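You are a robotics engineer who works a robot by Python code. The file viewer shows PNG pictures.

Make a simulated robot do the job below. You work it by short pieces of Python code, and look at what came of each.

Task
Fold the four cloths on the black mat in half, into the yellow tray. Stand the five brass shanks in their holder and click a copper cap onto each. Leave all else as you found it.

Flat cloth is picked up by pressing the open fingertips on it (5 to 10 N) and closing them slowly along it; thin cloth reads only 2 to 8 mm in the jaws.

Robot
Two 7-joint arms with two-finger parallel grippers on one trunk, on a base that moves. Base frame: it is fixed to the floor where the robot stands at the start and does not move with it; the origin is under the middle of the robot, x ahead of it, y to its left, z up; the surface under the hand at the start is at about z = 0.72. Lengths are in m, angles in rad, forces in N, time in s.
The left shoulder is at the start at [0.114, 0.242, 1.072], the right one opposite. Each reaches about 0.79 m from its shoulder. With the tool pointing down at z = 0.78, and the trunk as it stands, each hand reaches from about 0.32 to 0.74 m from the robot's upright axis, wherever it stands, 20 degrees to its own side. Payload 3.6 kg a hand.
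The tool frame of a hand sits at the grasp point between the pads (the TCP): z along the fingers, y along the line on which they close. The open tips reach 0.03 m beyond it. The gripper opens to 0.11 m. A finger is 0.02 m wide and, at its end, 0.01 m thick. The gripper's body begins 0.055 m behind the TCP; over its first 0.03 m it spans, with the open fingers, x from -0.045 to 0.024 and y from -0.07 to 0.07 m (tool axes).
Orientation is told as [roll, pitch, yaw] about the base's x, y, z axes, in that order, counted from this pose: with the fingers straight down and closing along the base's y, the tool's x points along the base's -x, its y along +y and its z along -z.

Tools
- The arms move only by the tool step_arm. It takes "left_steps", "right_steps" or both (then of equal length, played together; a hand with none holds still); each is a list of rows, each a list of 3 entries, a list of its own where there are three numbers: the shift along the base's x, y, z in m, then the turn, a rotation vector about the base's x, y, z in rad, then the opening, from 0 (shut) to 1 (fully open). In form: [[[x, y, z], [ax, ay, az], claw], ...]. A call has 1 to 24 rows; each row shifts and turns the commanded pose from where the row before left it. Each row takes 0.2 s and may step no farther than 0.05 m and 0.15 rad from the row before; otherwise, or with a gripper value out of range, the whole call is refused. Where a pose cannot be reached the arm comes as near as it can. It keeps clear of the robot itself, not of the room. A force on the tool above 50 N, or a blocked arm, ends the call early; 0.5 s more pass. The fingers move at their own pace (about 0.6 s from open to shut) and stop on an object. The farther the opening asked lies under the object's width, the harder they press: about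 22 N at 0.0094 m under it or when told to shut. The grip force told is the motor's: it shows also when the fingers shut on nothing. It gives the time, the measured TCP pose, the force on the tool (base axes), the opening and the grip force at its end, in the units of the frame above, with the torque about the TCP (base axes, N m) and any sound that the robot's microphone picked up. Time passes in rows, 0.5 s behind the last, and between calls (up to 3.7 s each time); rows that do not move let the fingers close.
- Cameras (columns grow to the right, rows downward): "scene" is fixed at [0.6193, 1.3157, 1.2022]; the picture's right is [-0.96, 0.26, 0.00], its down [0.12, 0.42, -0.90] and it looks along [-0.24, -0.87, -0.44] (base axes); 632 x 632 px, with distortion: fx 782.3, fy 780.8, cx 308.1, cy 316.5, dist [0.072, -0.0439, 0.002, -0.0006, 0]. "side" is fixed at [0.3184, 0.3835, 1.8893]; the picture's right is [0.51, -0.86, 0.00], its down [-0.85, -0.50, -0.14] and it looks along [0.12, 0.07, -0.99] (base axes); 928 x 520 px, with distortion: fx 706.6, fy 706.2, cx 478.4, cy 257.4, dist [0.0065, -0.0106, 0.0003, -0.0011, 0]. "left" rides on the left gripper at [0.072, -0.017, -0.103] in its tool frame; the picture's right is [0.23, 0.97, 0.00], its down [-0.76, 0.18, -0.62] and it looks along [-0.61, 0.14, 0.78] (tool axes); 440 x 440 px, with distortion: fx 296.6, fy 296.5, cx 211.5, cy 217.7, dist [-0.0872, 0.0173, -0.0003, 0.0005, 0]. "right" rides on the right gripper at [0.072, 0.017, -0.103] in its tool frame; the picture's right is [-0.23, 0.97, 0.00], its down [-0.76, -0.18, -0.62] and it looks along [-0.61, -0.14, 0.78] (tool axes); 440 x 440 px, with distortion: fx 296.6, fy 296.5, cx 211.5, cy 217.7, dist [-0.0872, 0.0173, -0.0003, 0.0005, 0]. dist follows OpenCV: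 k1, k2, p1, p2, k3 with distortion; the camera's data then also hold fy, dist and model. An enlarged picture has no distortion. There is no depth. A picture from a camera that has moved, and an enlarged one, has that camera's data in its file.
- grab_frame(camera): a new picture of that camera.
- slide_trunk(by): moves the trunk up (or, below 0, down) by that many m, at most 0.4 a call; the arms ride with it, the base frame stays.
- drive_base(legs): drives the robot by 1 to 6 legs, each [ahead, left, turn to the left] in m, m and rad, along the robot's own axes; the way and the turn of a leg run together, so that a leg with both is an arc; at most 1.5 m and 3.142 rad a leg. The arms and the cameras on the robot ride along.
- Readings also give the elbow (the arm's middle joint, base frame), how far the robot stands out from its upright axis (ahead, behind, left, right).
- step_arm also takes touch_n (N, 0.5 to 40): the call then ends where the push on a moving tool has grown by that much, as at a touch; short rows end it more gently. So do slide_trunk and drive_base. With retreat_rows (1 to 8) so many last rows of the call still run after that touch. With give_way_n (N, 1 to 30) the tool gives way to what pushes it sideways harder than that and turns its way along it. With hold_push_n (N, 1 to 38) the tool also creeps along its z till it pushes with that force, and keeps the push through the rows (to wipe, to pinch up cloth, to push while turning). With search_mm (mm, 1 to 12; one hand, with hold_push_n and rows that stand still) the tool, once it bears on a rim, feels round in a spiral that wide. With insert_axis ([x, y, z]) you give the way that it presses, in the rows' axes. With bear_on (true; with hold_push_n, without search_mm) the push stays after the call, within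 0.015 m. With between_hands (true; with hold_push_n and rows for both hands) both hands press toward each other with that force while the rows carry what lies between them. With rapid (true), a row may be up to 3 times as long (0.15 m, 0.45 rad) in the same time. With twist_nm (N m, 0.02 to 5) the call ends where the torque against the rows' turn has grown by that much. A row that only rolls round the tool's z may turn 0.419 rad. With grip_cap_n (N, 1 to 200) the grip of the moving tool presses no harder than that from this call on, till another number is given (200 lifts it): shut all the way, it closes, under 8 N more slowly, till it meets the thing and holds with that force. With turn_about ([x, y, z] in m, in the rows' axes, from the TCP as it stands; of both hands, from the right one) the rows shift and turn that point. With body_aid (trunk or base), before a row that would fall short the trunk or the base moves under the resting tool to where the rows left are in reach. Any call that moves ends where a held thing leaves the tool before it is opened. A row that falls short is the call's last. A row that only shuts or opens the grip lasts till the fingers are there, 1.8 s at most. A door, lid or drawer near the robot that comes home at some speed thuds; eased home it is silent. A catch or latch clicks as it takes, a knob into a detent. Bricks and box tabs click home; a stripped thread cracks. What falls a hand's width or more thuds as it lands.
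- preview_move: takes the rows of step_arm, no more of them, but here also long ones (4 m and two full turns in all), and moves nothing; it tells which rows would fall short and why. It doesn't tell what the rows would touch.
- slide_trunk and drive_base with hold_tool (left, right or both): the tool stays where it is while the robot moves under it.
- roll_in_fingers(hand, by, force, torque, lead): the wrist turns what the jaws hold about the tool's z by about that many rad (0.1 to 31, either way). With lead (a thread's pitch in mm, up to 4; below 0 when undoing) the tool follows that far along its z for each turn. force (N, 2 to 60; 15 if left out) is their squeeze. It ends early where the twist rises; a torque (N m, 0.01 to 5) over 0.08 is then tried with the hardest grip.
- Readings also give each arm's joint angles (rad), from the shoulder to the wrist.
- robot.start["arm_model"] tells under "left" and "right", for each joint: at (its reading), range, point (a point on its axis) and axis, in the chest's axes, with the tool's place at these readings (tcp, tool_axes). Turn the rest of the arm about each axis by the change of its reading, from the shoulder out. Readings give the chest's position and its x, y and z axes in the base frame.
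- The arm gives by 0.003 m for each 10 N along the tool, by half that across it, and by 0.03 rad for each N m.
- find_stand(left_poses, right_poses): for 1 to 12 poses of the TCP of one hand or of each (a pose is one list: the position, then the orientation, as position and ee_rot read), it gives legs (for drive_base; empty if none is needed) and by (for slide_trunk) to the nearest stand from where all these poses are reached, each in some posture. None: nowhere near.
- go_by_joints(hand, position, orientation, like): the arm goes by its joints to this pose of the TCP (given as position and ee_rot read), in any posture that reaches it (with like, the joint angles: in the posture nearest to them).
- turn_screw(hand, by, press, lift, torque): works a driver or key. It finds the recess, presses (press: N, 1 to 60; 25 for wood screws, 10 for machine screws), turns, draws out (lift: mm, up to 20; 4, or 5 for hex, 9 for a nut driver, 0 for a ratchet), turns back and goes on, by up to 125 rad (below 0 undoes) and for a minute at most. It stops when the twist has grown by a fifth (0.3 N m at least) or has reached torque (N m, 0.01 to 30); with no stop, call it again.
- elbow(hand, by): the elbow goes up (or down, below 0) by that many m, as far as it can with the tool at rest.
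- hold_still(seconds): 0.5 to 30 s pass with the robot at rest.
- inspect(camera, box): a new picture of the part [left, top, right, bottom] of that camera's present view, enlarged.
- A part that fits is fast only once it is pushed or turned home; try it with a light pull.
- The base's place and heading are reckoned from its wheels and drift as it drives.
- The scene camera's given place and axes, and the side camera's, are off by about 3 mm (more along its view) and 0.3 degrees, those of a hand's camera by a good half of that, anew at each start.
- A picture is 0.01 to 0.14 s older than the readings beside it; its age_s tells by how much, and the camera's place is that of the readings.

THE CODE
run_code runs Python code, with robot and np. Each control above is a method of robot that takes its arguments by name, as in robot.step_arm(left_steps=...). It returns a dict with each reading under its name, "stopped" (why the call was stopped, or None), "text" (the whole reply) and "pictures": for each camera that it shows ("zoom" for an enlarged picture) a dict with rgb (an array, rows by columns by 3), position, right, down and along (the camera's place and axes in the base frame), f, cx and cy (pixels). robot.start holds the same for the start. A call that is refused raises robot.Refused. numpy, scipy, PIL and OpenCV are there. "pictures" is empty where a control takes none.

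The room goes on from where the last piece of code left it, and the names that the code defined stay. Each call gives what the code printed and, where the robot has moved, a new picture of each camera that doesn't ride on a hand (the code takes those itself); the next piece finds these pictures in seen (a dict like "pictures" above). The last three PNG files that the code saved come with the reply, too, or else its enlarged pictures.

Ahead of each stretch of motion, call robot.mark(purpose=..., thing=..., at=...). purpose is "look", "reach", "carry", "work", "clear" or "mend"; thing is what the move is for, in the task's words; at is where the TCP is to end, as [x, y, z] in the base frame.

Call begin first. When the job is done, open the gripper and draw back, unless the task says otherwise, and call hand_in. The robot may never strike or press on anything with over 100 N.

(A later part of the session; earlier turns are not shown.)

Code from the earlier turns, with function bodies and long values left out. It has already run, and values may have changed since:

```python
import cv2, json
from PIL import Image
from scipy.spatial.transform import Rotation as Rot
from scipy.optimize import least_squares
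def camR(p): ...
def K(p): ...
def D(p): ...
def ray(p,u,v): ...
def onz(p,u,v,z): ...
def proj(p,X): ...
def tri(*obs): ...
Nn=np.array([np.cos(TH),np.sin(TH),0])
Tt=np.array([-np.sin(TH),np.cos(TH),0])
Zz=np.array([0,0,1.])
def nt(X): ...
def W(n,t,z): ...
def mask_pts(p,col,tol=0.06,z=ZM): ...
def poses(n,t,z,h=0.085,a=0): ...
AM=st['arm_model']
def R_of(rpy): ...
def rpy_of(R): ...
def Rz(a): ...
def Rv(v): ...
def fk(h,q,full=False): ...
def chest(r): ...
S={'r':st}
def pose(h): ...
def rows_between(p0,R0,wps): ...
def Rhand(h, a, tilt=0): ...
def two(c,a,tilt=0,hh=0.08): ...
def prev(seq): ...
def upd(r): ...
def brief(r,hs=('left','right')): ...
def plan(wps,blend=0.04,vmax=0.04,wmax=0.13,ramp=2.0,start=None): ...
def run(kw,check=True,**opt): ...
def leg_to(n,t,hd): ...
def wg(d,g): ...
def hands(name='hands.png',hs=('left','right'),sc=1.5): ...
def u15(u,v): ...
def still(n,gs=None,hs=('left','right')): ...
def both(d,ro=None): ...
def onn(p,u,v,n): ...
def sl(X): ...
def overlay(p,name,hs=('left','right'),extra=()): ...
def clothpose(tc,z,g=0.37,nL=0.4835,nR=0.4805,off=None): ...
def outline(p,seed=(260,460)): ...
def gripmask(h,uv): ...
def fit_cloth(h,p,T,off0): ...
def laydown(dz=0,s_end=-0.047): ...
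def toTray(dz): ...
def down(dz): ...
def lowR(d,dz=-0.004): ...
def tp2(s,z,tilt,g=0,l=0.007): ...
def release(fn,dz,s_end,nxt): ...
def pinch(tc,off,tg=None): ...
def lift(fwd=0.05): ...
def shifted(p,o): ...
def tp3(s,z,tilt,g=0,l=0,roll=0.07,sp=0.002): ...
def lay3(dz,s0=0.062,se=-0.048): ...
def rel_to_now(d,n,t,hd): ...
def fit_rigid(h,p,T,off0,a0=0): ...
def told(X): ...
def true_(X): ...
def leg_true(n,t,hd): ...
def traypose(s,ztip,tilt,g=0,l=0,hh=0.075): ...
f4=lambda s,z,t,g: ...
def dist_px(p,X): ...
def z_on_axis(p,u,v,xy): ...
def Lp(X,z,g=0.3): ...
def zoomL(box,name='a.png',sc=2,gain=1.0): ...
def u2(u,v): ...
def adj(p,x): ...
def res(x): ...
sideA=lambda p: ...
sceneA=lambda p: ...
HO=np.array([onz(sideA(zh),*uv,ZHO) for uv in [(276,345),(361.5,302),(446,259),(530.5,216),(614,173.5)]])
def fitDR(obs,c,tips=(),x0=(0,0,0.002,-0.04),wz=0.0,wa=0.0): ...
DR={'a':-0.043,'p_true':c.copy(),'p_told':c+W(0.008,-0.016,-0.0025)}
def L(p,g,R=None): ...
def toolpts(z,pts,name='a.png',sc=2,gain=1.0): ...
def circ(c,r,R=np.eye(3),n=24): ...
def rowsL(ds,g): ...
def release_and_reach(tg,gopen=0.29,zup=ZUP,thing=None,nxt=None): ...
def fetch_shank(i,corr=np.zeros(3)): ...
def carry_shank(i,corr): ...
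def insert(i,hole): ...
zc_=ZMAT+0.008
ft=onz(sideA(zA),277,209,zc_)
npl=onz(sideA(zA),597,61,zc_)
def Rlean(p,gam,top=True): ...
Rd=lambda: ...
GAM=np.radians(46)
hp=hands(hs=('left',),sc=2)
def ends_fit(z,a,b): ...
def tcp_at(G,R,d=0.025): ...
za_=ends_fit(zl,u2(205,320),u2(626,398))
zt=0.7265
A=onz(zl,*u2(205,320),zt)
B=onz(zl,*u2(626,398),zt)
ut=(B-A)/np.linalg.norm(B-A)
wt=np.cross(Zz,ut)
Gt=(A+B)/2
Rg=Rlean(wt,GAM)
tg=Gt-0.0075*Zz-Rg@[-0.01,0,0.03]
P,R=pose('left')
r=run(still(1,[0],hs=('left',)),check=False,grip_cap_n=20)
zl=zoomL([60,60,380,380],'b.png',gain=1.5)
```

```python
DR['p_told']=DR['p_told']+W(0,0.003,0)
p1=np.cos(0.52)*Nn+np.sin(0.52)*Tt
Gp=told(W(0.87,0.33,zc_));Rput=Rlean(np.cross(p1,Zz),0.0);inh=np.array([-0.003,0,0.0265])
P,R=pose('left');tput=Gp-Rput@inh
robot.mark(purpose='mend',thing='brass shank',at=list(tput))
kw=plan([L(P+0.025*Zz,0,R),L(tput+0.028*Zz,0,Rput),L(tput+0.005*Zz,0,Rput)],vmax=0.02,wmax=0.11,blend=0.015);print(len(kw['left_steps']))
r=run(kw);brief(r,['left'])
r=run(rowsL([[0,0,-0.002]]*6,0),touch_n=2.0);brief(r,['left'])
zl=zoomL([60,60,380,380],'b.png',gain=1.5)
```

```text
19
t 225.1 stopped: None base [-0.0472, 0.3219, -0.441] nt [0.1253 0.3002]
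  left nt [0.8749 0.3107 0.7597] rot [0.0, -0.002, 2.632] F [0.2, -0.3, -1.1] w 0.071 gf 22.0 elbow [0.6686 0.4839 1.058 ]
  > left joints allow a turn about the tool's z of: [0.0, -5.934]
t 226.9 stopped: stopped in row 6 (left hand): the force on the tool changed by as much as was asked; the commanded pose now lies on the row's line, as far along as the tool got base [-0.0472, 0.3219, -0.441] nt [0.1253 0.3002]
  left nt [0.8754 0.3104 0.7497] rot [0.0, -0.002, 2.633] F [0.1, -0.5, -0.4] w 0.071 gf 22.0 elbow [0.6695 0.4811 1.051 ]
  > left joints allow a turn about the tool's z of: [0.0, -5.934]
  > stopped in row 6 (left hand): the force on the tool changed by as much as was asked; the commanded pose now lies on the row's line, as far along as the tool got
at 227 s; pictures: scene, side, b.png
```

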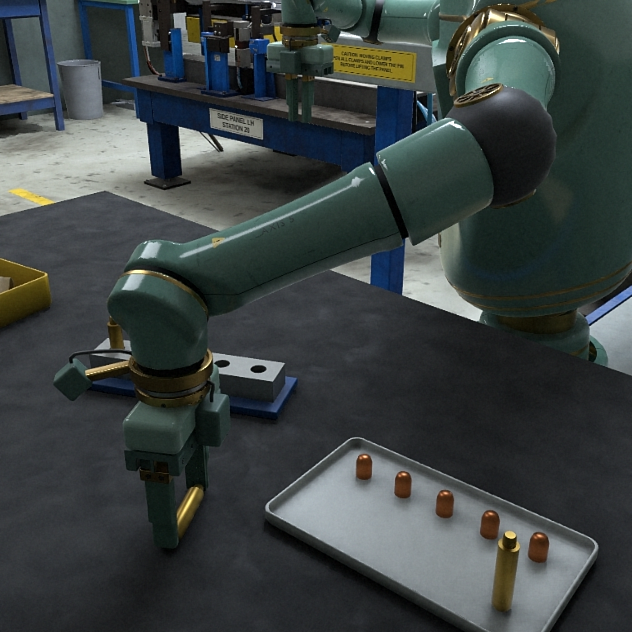

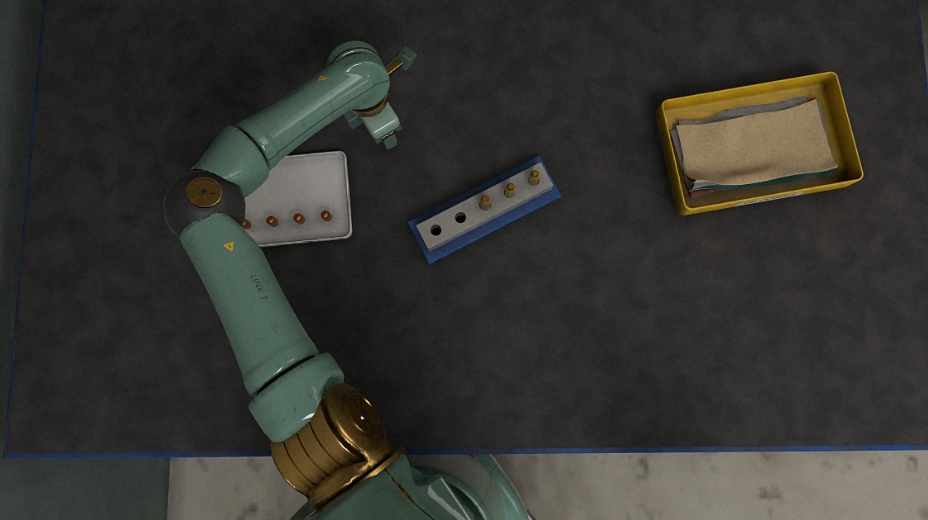

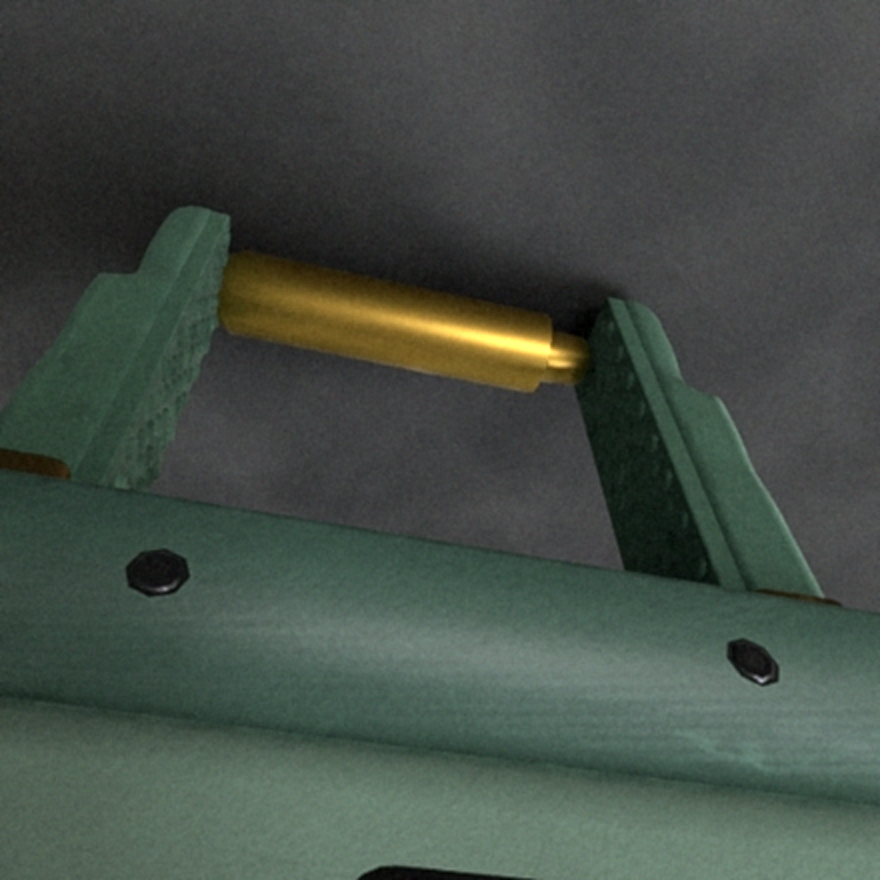

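```python
P,R=pose('left');Gl=P+R@inh;ul=R[:,1]*np.sign(R[:,1]@(-p1));ul[2]=0;ul/=np.linalg.norm(ul)
r=run(still(2,[0.69,0.76],hs=('left',)),check=False)
z1=zoomL([60,60,380,380],'a.png',gain=1.5)
ALP=np.radians(45)
Rpk=Rlean(-ul,ALP);grip=Gl+ul*(0.048-0.0357)
tpk=grip-0.0075*Zz-Rpk@[-0.01,0,0.03]
robot.mark(purpose='mend',thing='brass shank',at=list(tpk))
kw=plan([L(P+0.032*Zz,0.76,R),L(tpk+0.04*Zz,0.4,Rpk)],vmax=0.02,wmax=0.135,blend=0.006);print(len(kw['left_steps']))
r=run(kw);brief(r,['left'])
zl=zoomL([90,60,330,300],None)
toolpts(zl,[Gl+0.0357*ul,Gl-0.0357*ul,grip],'b.png',gain=1.3)
```

```text
17
t 232.2 stopped: None base [-0.0472, 0.3219, -0.441] nt [0.1253 0.3002]
  left nt [0.8511 0.3005 0.7851] rot [0.004, 0.787, -2.079] F [1.0, -0.8, -0.1] w 0.044 gf 0.0 elbow [0.6678 0.4842 1.0511]
  > left joints allow a turn about the tool's z of: [2.443, -3.316]
at 232 s; pictures: scene, side, a.png, b.png
```

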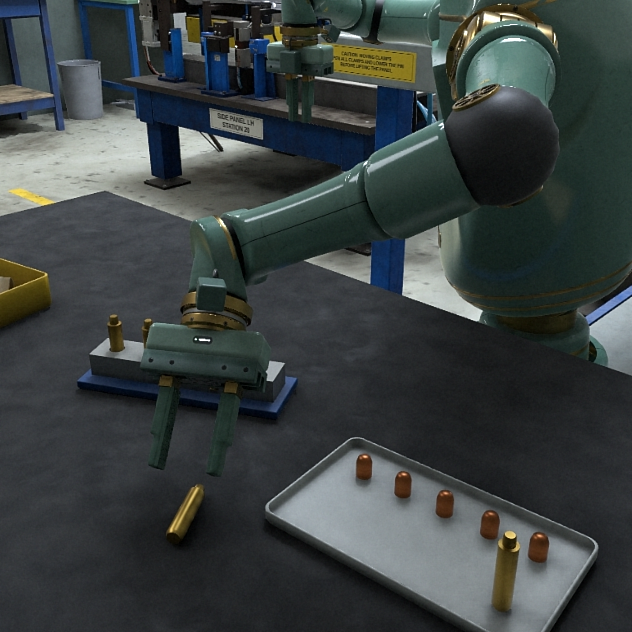

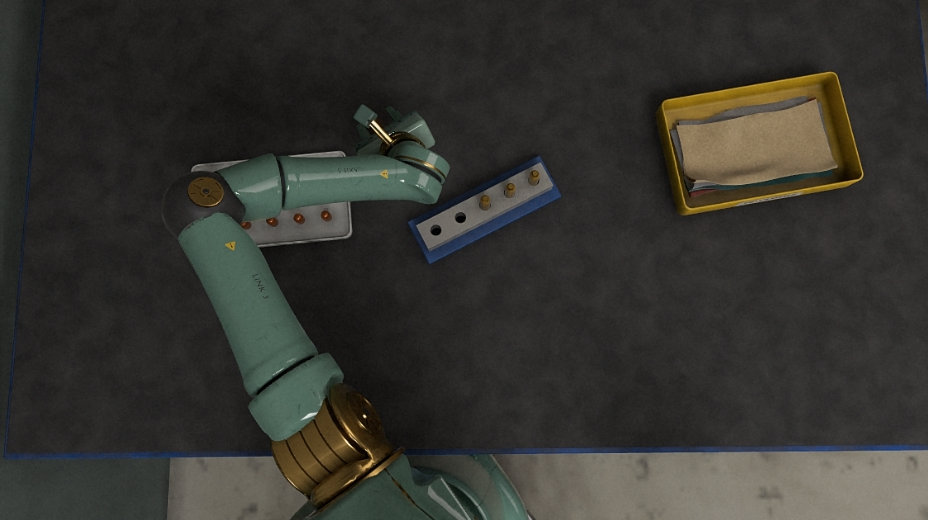

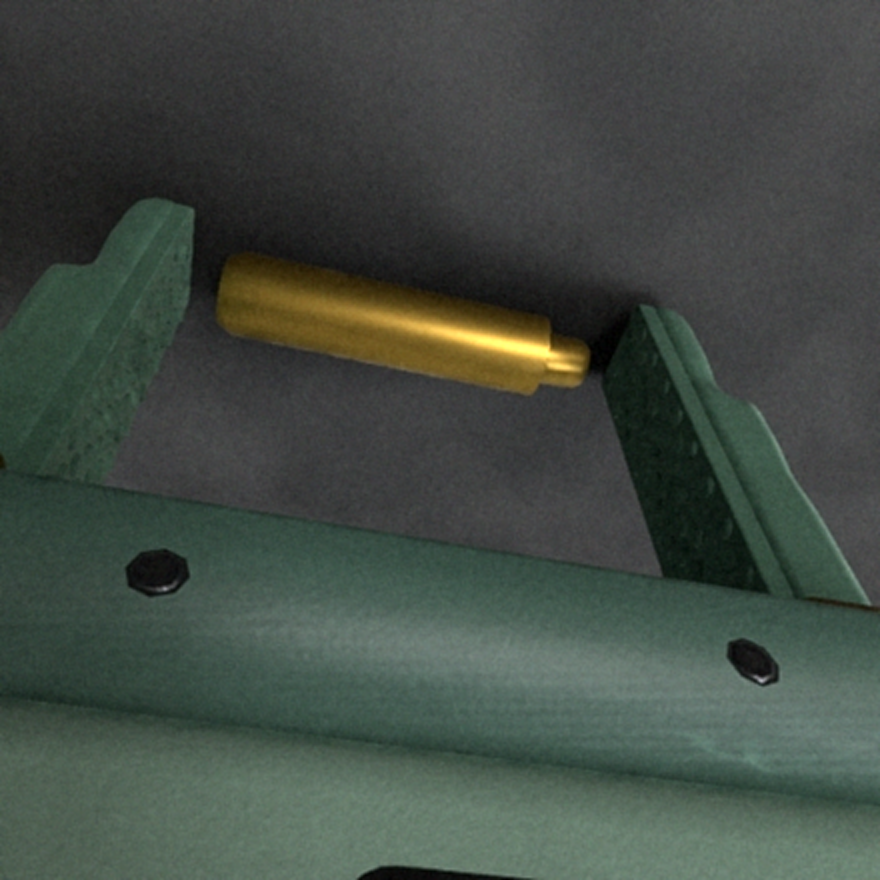

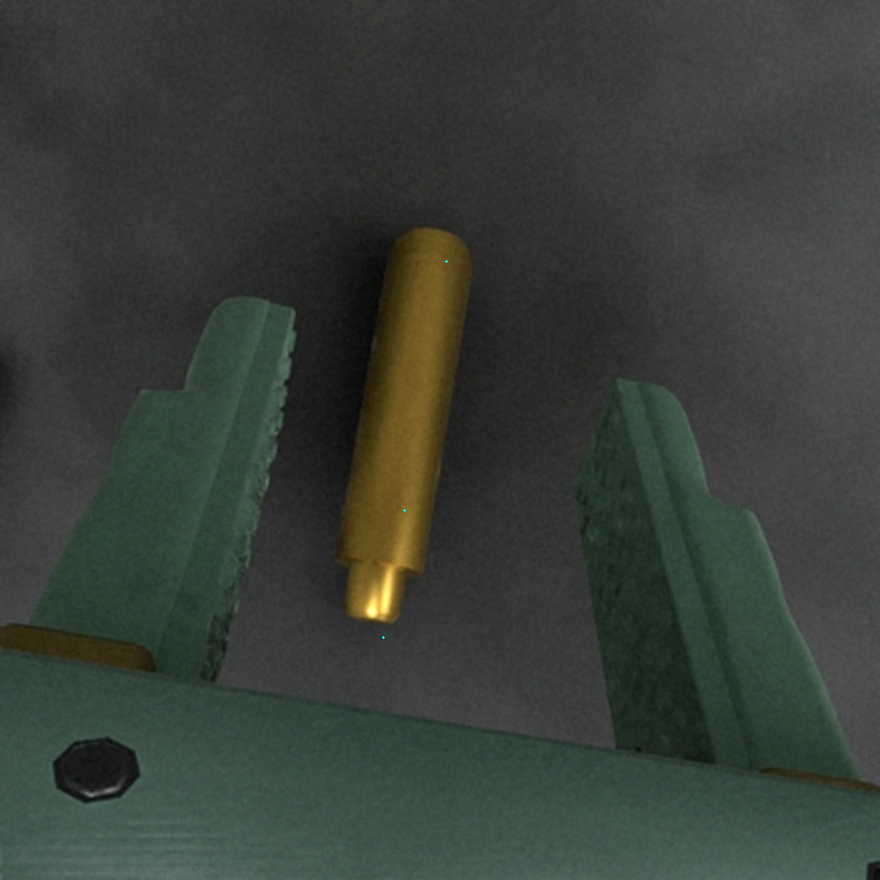

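```python
z2=zoomL([90,60,330,300],None);print('moved?',np.abs(cv2.GaussianBlur(z2['rgb'].astype(np.float32)-zl['rgb'],(0,0),2)).max())
zt=0.7225
A=onz(zl,*u2(429,243),zt);B=onz(zl,*u2(372,620),zt);print(np.linalg.norm(A-B));ul=(B-A)/np.linalg.norm(B-A)
Rpk=Rlean(-ul,ALP);grip=B-ul*(0.0713-0.048);tpk=grip-0.0075*Zz-Rpk@[-0.01,0,0.03];print(nt(tpk))
r=run(plan([L(tpk+0.004*Zz,0.3,Rpk)],vmax=0.014));brief(r,['left'])
r=run(rowsL([[0,0,-0.002]]*5+[[0,0,0.0004]],0.3),touch_n=2.0,retreat_rows=1);brief(r,['left'])
zl=zoomL([90,60,330,300],'a.png',gain=1.3)
r=run(still(1,[0],hs=('left',)),check=False);brief(r,['left'])
zl=zoomL([90,60,330,300],'b.png',gain=1.3)
```

```text
moved? 11.259588
0.07169807950207241
[0.852  0.3033 0.7433]
t 233.6 stopped: None base [-0.0472, 0.3219, -0.441] nt [0.1253 0.3002]
  left nt [0.8518 0.3035 0.7464] rot [0.0, 0.787, -2.063] F [0.7, -0.6, 0.2] w 0.034 gf 0.0 elbow [0.6674 0.4776 1.0222]
  > left joints allow a turn about the tool's z of: [2.443, -6.283]
t 235.5 stopped: None base [-0.0472, 0.3219, -0.441] nt [0.1253 0.3002]
  left nt [0.8519 0.303  0.7441] rot [0.0, 0.787, -2.063] F [0.9, -0.8, 0.2] w 0.034 gf 0.1 elbow [0.6673 0.4775 1.0198]
  > left joints allow a turn about the tool's z of: [2.443, -6.283]
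  > a touch in row 3; it went on from row 6
t 236.2 stopped: None base [-0.0472, 0.3219, -0.441] nt [0.1253 0.3002]
  left nt [0.8519 0.3029 0.7439] rot [-0.002, 0.787, -2.063] F [0.6, -1.2, -0.1] w 0.0148 gf 22.3 elbow [0.6673 0.4775 1.0198]
  > left joints allow a turn about the tool's z of: [2.443, -6.283]
at 236 s; pictures: scene, side, a.png, b.png
```

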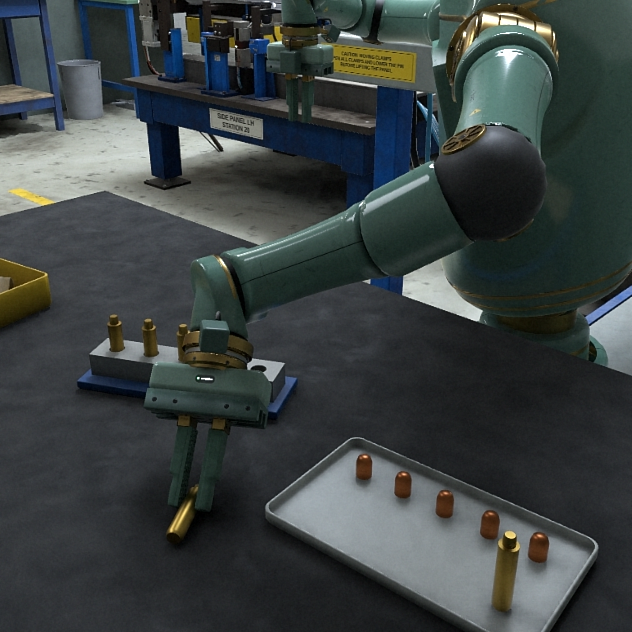

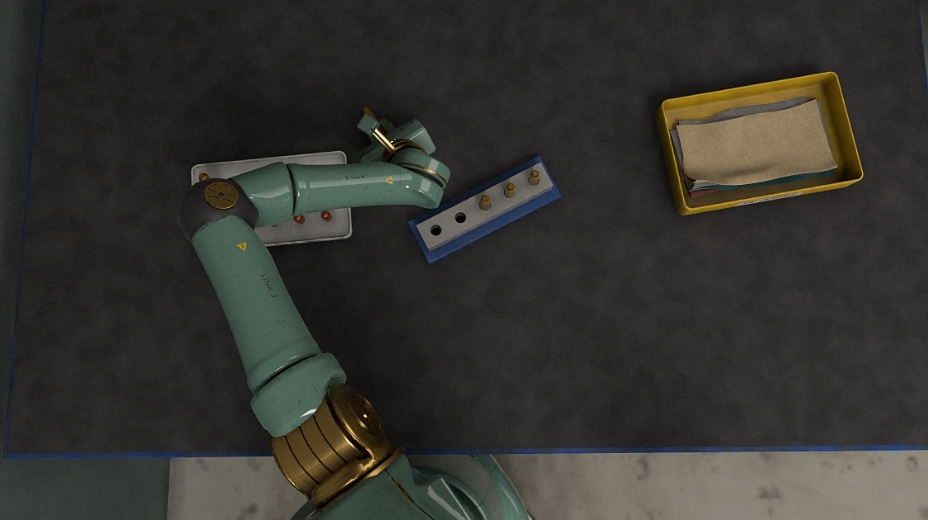

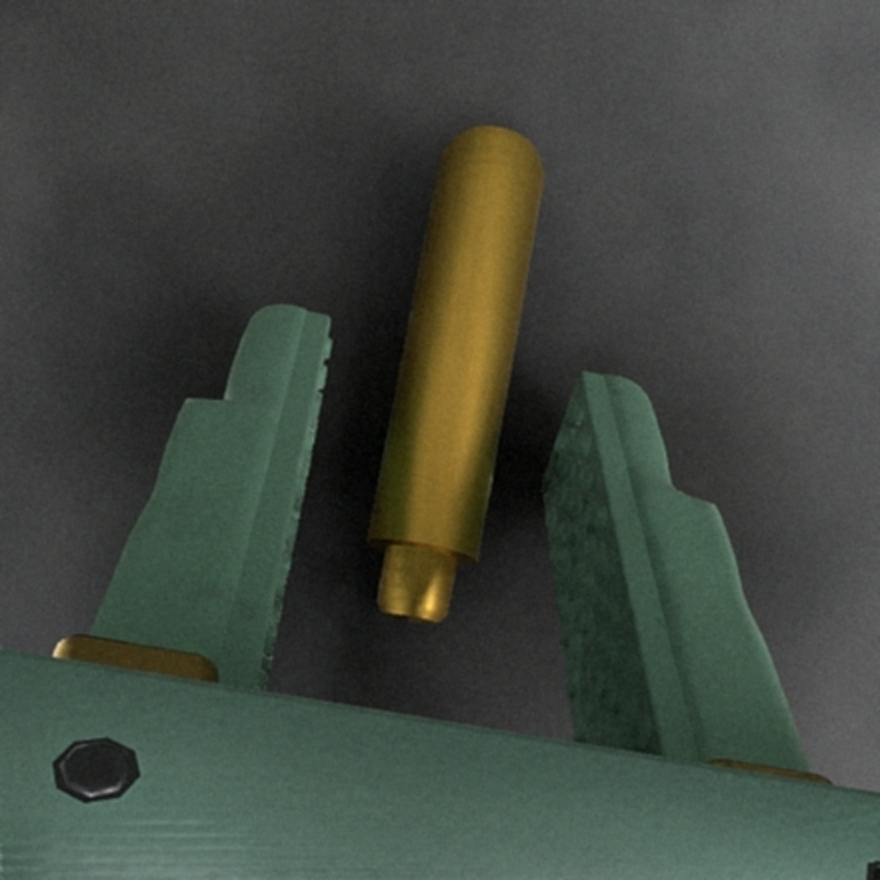

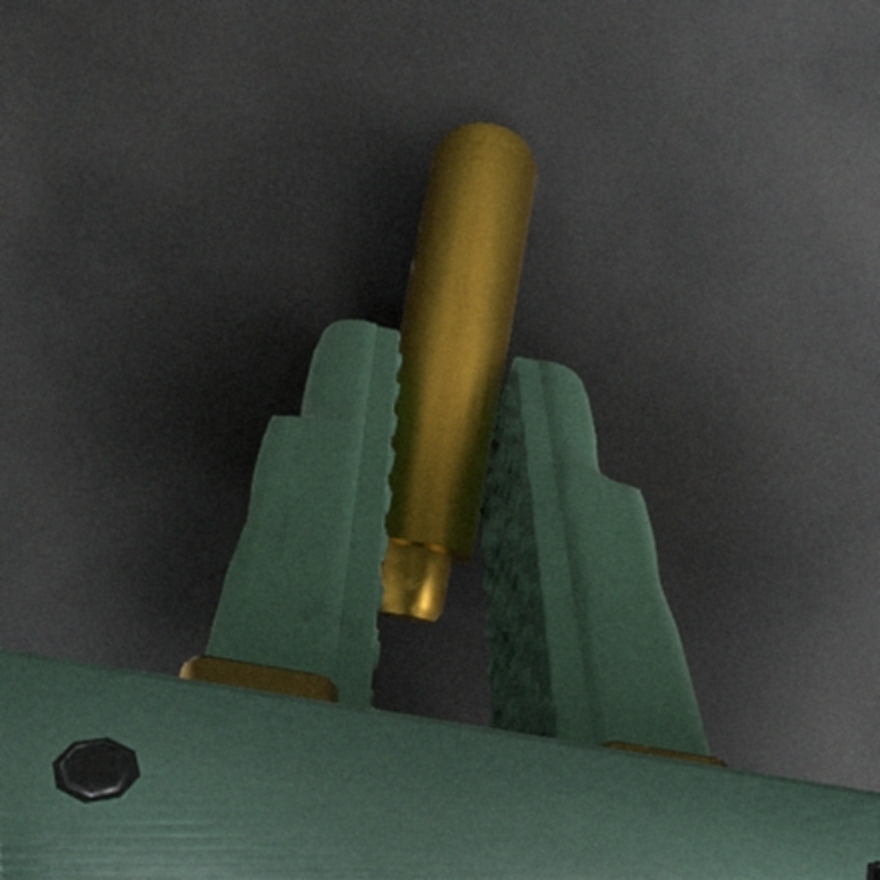

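```python
P,R=pose('left');corner=P+R@[-0.01,0,0.03];zax=corner[2]+0.0083
A=onz(zl,*u2(487,145),zax);B=onz(zl,*u2(408,615),zax);print(np.linalg.norm(A-B),R.T@(A-P),R.T@(B-P))
u_t=R.T@((B-A)/np.linalg.norm(B-A));u_t[1]=0;u_t/=np.linalg.norm(u_t);nip_t=R.T@(B-P);nip_t[1]=0;foot_t=nip_t-0.0713*u_t;print(u_t,foot_t)
tilt=np.arctan2(abs(u_t[0]),abs(u_t[2]));print(np.degrees(tilt))
def place_pose(a,h):
    p2=np.cos(a)*Nn+np.sin(a)*Tt;Rp=Rlean(p2,tilt,False);return told(HO[1])+h*Zz-Rp@foot_t,Rp
for a in (0.2,0.0,-0.2,-0.4):
    t1,Rp=place_pose(a,0.04);t2,_=place_pose(a,-0.026)
    print(a,(Rp@u_t).round(3),Rot.from_matrix(Rp@R.T).as_rotvec(),prev([L(P+0.09*Zz,0,R),L(t1,0,Rp),L(t2,0,Rp)])['text'][:300])
```

```text
0.07065899442120421 [ 0.0297 -0.0005  0.058 ] [-0.0202 -0.0006  0.008 ]
[-0.706   0.     -0.7082] [0.0301 0.     0.0585]
44.90831688227411
0.2 [0. 0. 1.] [-1.267  -1.634   2.0383] every row is in reach
0.0 [-0.  0.  1.] [-1.3701 -1.4428  1.9183] left hand would fall short: row 2 (row 2: joint 4 at its end (1 is at the shoulder); short by 0.025 m and 0.332 rad; another posture of the arm reaches the last pose; with body_aid the robot looks for a place from which the rows are in reach)
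-0.2 [-0.  0.  1.] [-1.4548 -1.2536  1.7913] left hand would fall short: row 2, 3 (row 2: joint 4 at its end (1 is at the shoulder); short by 0.04 m and 0.489 rad; another posture of the arm reaches the last pose; with body_aid the robot looks for a place from which the rows are in reach)
-0.4 [-0. -0.  1.] [-1.5224 -1.0668  1.6585] left hand would fall short: row 2, 3 (row 2: joint 4 at its end (1 is at the shoulder); short by 0.041 m and 0.471 rad; the last pose is in reach with the trunk moved by 0.05 m; with body_aid the robot looks for a place from which the rows are in reach)
at 236 s; pictures: scene, side
```

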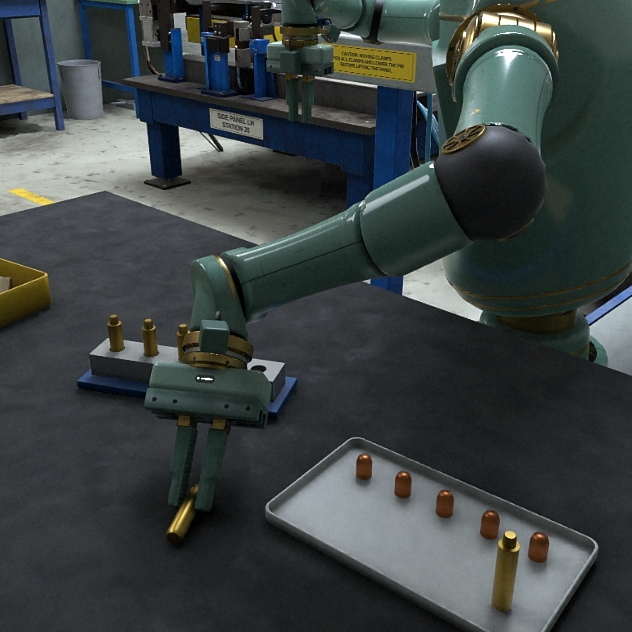

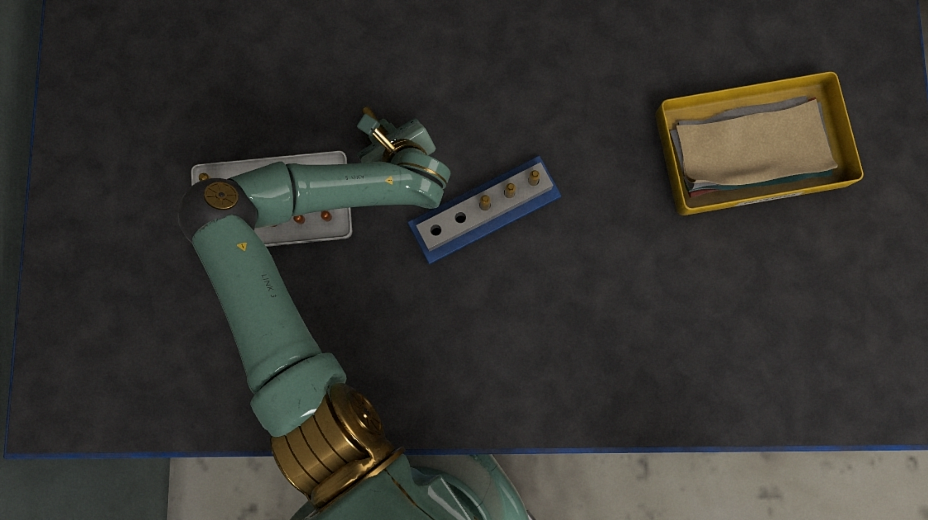

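```python
def iksim(seq,h='left'):
    r=S['r'];cp,cR=chest(r);q=np.array(r[h+'_joint angles']);rg=np.array(AM[h]['range']);p0,R0=pose(h);out=[]
    for p,R in seq:
        for s in np.linspace(0,1,25)[1:]:
            pt=cR.T@(p0+(p-p0)*s-cp);Rt=cR.T@Rv(Rot.from_matrix(R@R0.T).as_rotvec()*s)@R0
            for it in range(3):
                def e(q): T,A=fk(h,q);return np.r_[T-pt,0.2*Rot.from_matrix(A@Rt.T).as_rotvec()]
                e0=e(q);J=np.array([(e(q+1e-5*np.eye(7)[i])-e0)/1e-5 for i in range(7)]).T
                q=np.clip(q-J.T@np.linalg.solve(J@J.T+1e-6*np.eye(6),e0),rg[:,0],rg[:,1])
        p0,R0=p,R;T,A,pts=fk(h,q,True);out.append((q.round(2),nt(cp+cR@pts[3]).round(3),np.linalg.norm(e(q)).round(4)))
    return out
for a in (0.45,0.3,-1.1,-1.3,-1.5):
    t1,Rp=place_pose(a,0.04);t2,_=place_pose(a,-0.026)
    print(a,np.linalg.norm(Rot.from_matrix(Rp@R.T).as_rotvec()).round(2),prev([L(P+0.09*Zz,0,R),L(t1,0,Rp),L(t2,0,Rp)])['text'][:200])
    for o in iksim([(P+0.09*Zz,R),(t1,Rp),(t2,Rp)])[1:]: print('   ',*o)
```

```text
0.45 3.08 every row is in reach
    [ 2.34  0.97 -2.46  2.34  1.93 -2.22  3.  ] [0.698 0.322 1.142] 0.1096
    [ 2.23  0.78 -2.57  2.25  1.68 -1.92  3.  ] [0.691 0.262 1.137] 0.1134
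0.3 2.97 every row is in reach
    [ 1.95  1.18 -2.02  2.42  1.94 -2.58  3.  ] [0.705 0.368 1.075] 0.1111
    [ 2.17  0.92 -2.56  2.32  1.56 -2.02  3.  ] [0.702 0.301 1.113] 0.0958
-1.1 2.06 every row is in reach
    [ 1.26  2.   -1.5   2.48  0.78 -0.54  1.09] [0.592 0.569 1.13 ] 0.0
    [ 1.42  1.87 -1.86  2.38  0.38 -0.53  1.33] [0.614 0.556 1.09 ] 0.0
-1.3 1.95 every row is in reach
    [ 1.12  2.03 -1.39  2.38  1.19 -0.29  0.45] [0.593 0.563 1.149] 0.0
    [ 1.4   1.89 -1.81  2.29  0.77 -0.29  0.69] [0.61  0.559 1.095] 0.0
-1.5 1.85 every row is in reach
    [ 1.09  2.02 -1.35  2.27  2.12 -0.32 -0.59] [0.597 0.558 1.149] 0.0
    [ 1.06  1.88 -1.52  2.18  2.03 -0.15 -0.7 ] [0.624 0.541 1.118] 0.0
at 236 s; pictures: scene, side
```

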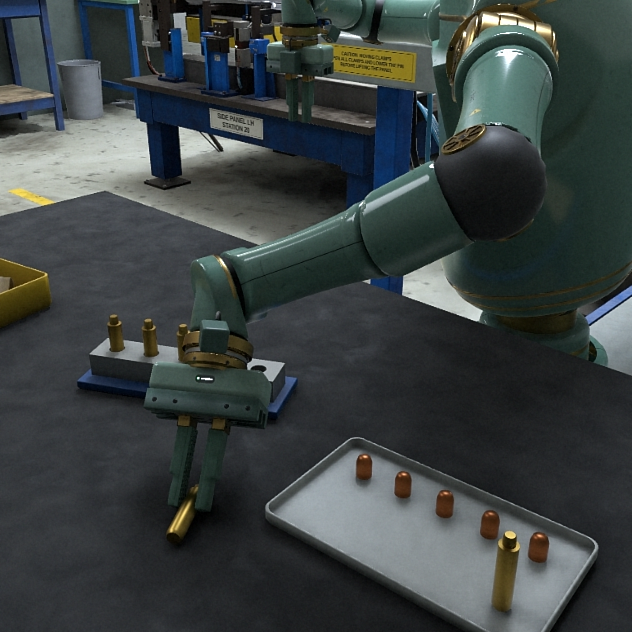

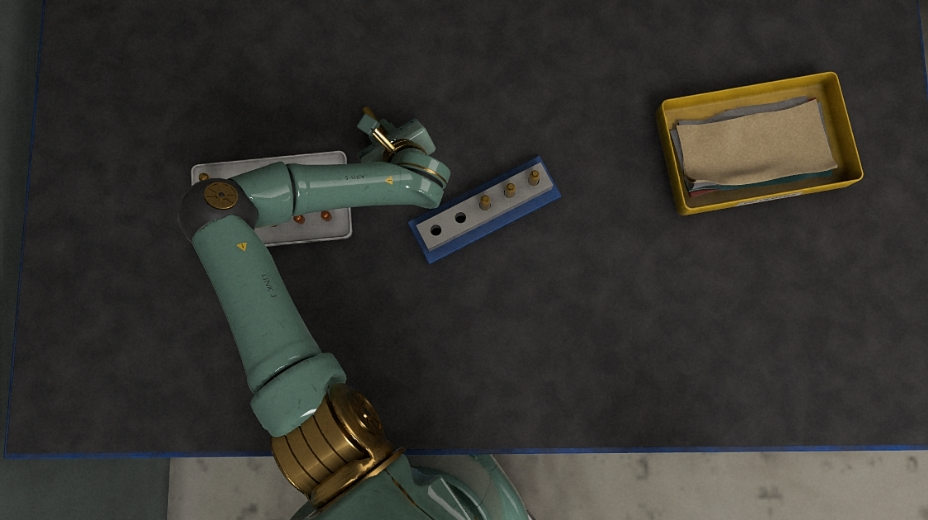

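```python
a=-1.8
t1,Rp=place_pose(a,0.035);t2,_=place_pose(a,0.013);t3,_=place_pose(a,-0.026)
print(prev([L(P+0.08*Zz,0,R),L(t1,0,Rp),L(t3,0,Rp)])['text'][:300])
for o in iksim([(P+0.08*Zz,R),(t1,Rp),(t3,Rp)]): print('   ',*o)
robot.mark(purpose='carry',thing='brass shank',at=list(t3))
Rm=Rv(Rot.from_matrix(Rp@R.T).as_rotvec()*0.45)@R;pm=(P+t1)/2+0.03*Nn;pm[2]=0.855
kw=plan([L(P+0.06*Zz,0,R),L(pm,0,Rm),L(t1,0,Rp),L(t2,0,Rp)],vmax=0.028,wmax=0.12,blend=[0.025,0.04,0.008]);print(len(kw['left_steps']))
# lowest foot height along the path
p_,R_=P.copy(),R.copy()
for d,w_,g in kw['left_steps']:
    p_=p_+d;R_=Rv(w_)@R_;print(nt(p_+R_@foot_t).round(3),end=' ')
r=run(kw);brief(r,['left'])
hp=hands(hs=('left',),sc=2)
zA=robot.inspect(camera='side',box=[410,170,530,260])['pictures']['zoom'];Image.fromarray(np.clip(zA['rgb']*1.5,0,255).astype(np.uint8)).save('a.png')
zB=robot.inspect(camera='scene',box=[165,285,275,395])['pictures']['zoom'];Image.fromarray(np.clip(zB['rgb']*1.5,0,255).astype(np.uint8)).save('b.png')
```

```text
every row is in reach
    [ 0.51  1.63 -0.67  2.    1.31 -1.85 -0.43] [0.666 0.488 1.077] 0.0
    [ 1.09  1.93 -1.32  2.09  2.63 -0.65 -1.12] [0.614 0.548 1.134] 0.0
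    [ 1.11  1.82 -1.49  2.01  2.65 -0.52 -1.32] [0.633 0.534 1.105] 0.0
19
[0.906 0.335 0.731] [0.906 0.335 0.751] [0.903 0.333 0.776] [0.893 0.325 0.785] [0.883 0.316 0.788] [0.873 0.307 0.79 ] [0.862 0.297 0.792] [0.85  0.287 0.793] [0.837 0.276 0.794] [0.823 0.265 0.794] [0.808 0.254 0.794] [0.791 0.243 0.792] [0.774 0.231 0.791] [0.757 0.219 0.79 ] [0.741 0.207 0.79 ] [0.724 0.195 0.791] [0.708 0.183 0.792] [0.702 0.178 0.778] [0.702 0.178 0.771] t 240.4 stopped: None base [-0.0472, 0.3219, -0.441] nt [0.1253 0.3002]
  left nt [0.7064 0.1977 0.833 ] rot [-0.007, -0.782, -1.253] F [-1.4, -0.1, -2.5] w 0.0148 gf 22.4 elbow [0.6203 0.5431 1.124 ]
  > left joints allow a turn about the tool's z of: [2.094, -4.363]
at 240 s; pictures: scene, side, hands.png, a.png, b.png
```

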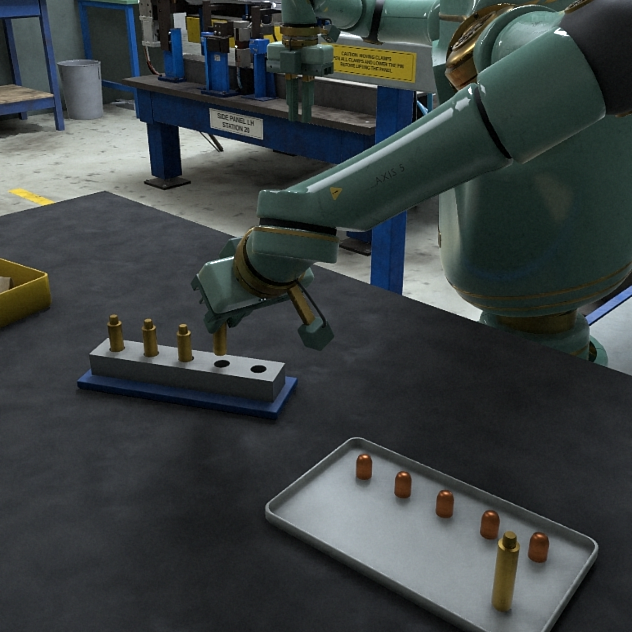

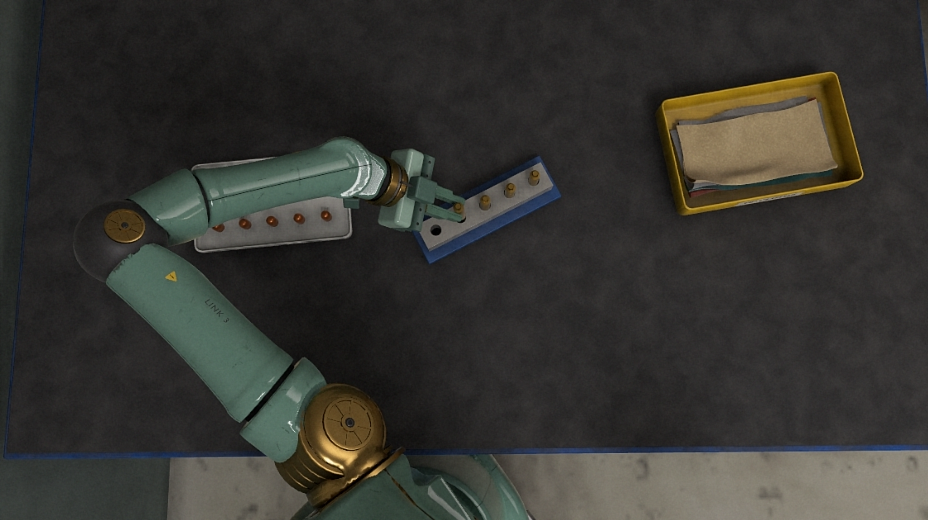

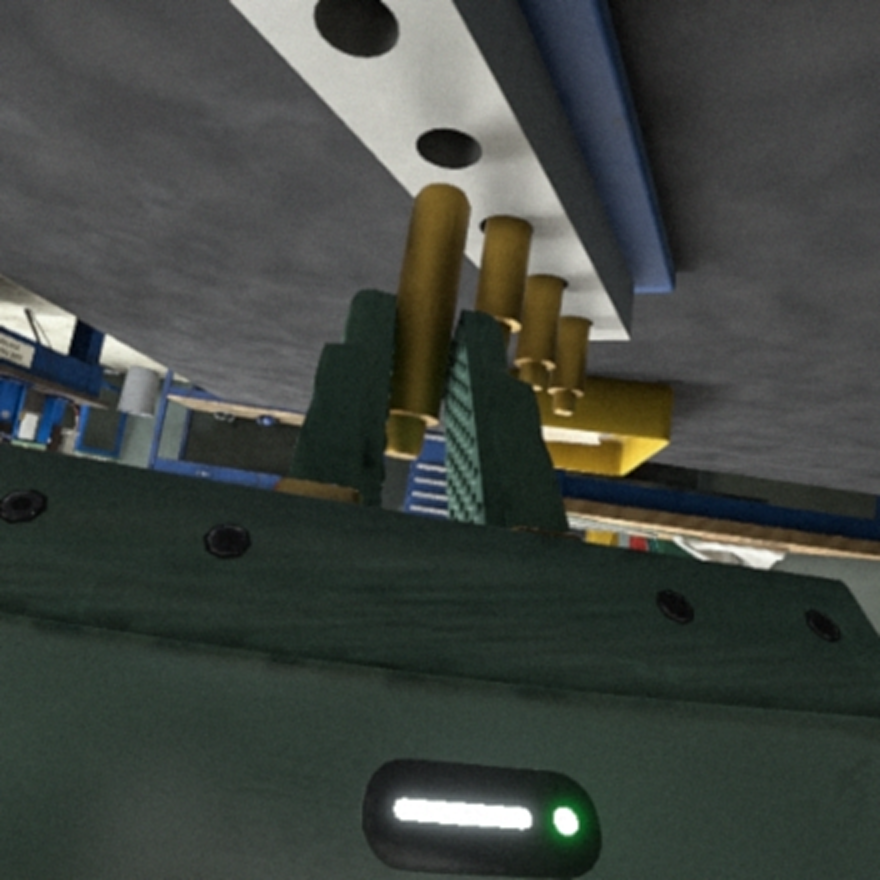

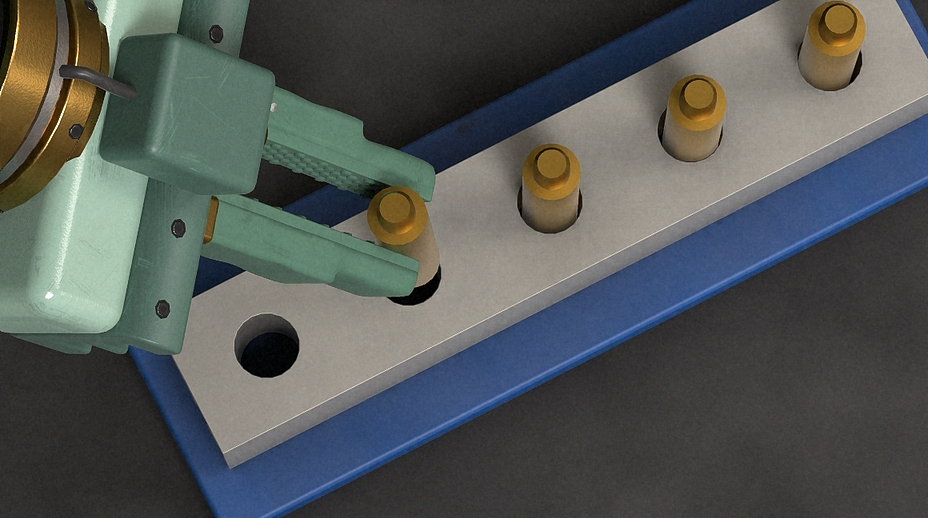

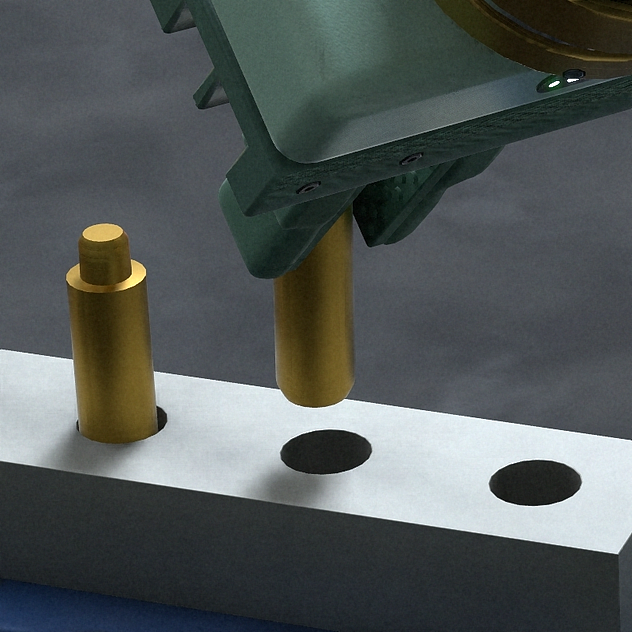

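```python
def resF(x):
    F=x[:3];u=np.array([x[3],x[4],1]);u/=np.linalg.norm(u)
    o=list((proj(sideA(zA),F+0.0713*u)[0]-[396,207]))+list(proj(sideA(zA),F+0.0615*u)[0]-[398,215])+list(proj(sceneA(zB),F)[0]-[315,393])
    q=proj(sceneA(zB),F+0.03*u)[0];o.append(q[0]-313.3);o+=[x[3]*50,x[4]*50];return o
s=least_squares(resF,np.r_[HO[1]+0.012*Zz,0,0]);print('foot - hole (fixed cams)',nt(s.x[:3]-HO[1]),'tilt',s.x[3:],s.fun.round(1))
print('check hole px',proj(sceneA(zB),HO[1]),(326,452),proj(sideA(zA),HO[0]),(267,345))
zl=zoomL([140,0,330,190],'a.png',gain=1.2)
P,R=pose('left');print('told foot',nt(P+R@foot_t),'axis',R@u_t)
for zz in (0.7545,0.7565,0.7585):
    a0=onz(hp['left'],*u2(356,25),zz);a1=onz(hp['left'],*u2(449,148),zz);print(zz,np.linalg.norm(a0-a1).round(4),'hole-foot',nt(a1-(P+R@foot_t)))
```

```text
foot - hole (fixed cams) [ 0.0016 -0.0004  0.0139] tilt [-0.0335  0.0106] [ 0.1  0.3 -0.  -0.4  0.5  0.  -0.4 -1.7  0.5]
check hole px [[326.4951 451.5284]] (326, 452) [[266.1443 344.6286]] (267, 345)
told foot [0.7016 0.1784 0.7703] axis [ 0.0053 -0.0002  1.    ]
0.7545 0.0457 hole-foot [-0.0024 -0.006  -0.0158]
0.7565 0.0448 hole-foot [-0.002  -0.003  -0.0138]
0.7585 0.0439 hole-foot [-0.0017 -0.     -0.0118]
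at 240 s; pictures: a.png
```

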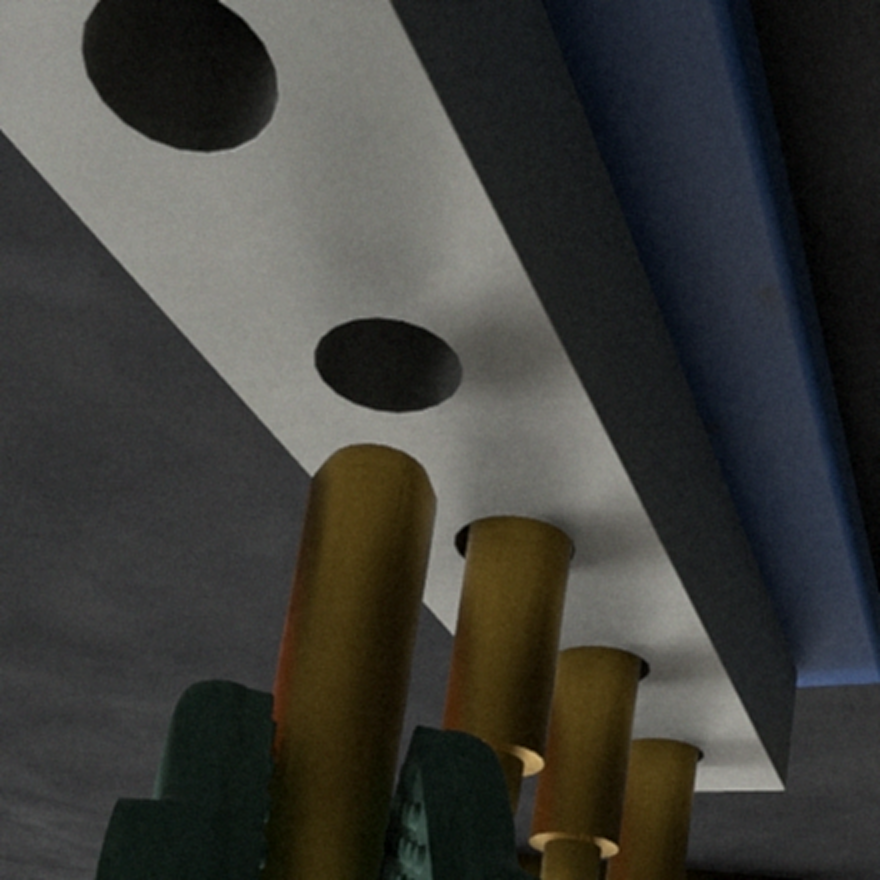

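```python
d=W(-0.0017,-0.0012,0)
r=run(rowsL([[d[0],d[1],-0.005]]+[[0,0,-0.005]]*7+[[0,0,-0.003]],0),touch_n=4);brief(r,['left'])
P2,R2=pose('left');print('went down',P[2]-P2[2])
zB=robot.inspect(camera='scene',box=[165,285,275,395])['pictures']['zoom'];Image.fromarray(np.clip(zB['rgb']*1.5,0,255).astype(np.uint8)).save('b.png')
hp=hands(hs=('left',),sc=1.5)
```

```text
t 243.0 stopped: stopped in row 9 (left hand): the force on the tool changed by as much as was asked; the commanded pose now lies on the row's line, as far along as the tool got base [-0.0472, 0.3219, -0.441] nt [0.1253 0.3002]
  left nt [0.7052 0.1967 0.7924] rot [-0.007, -0.78, -1.252] F [-2.1, 0.5, -2.3] w 0.0148 gf 21.6 elbow [0.6329 0.533  1.1041]
  > left joints allow a turn about the tool's z of: [1.92, -4.538]
  > stopped in row 9 (left hand): the force on the tool changed by as much as was asked; the commanded pose now lies on the row's line, as far along as the tool got
went down 0.04059999999999997
at 243 s; pictures: scene, side, b.png, hands.png
```

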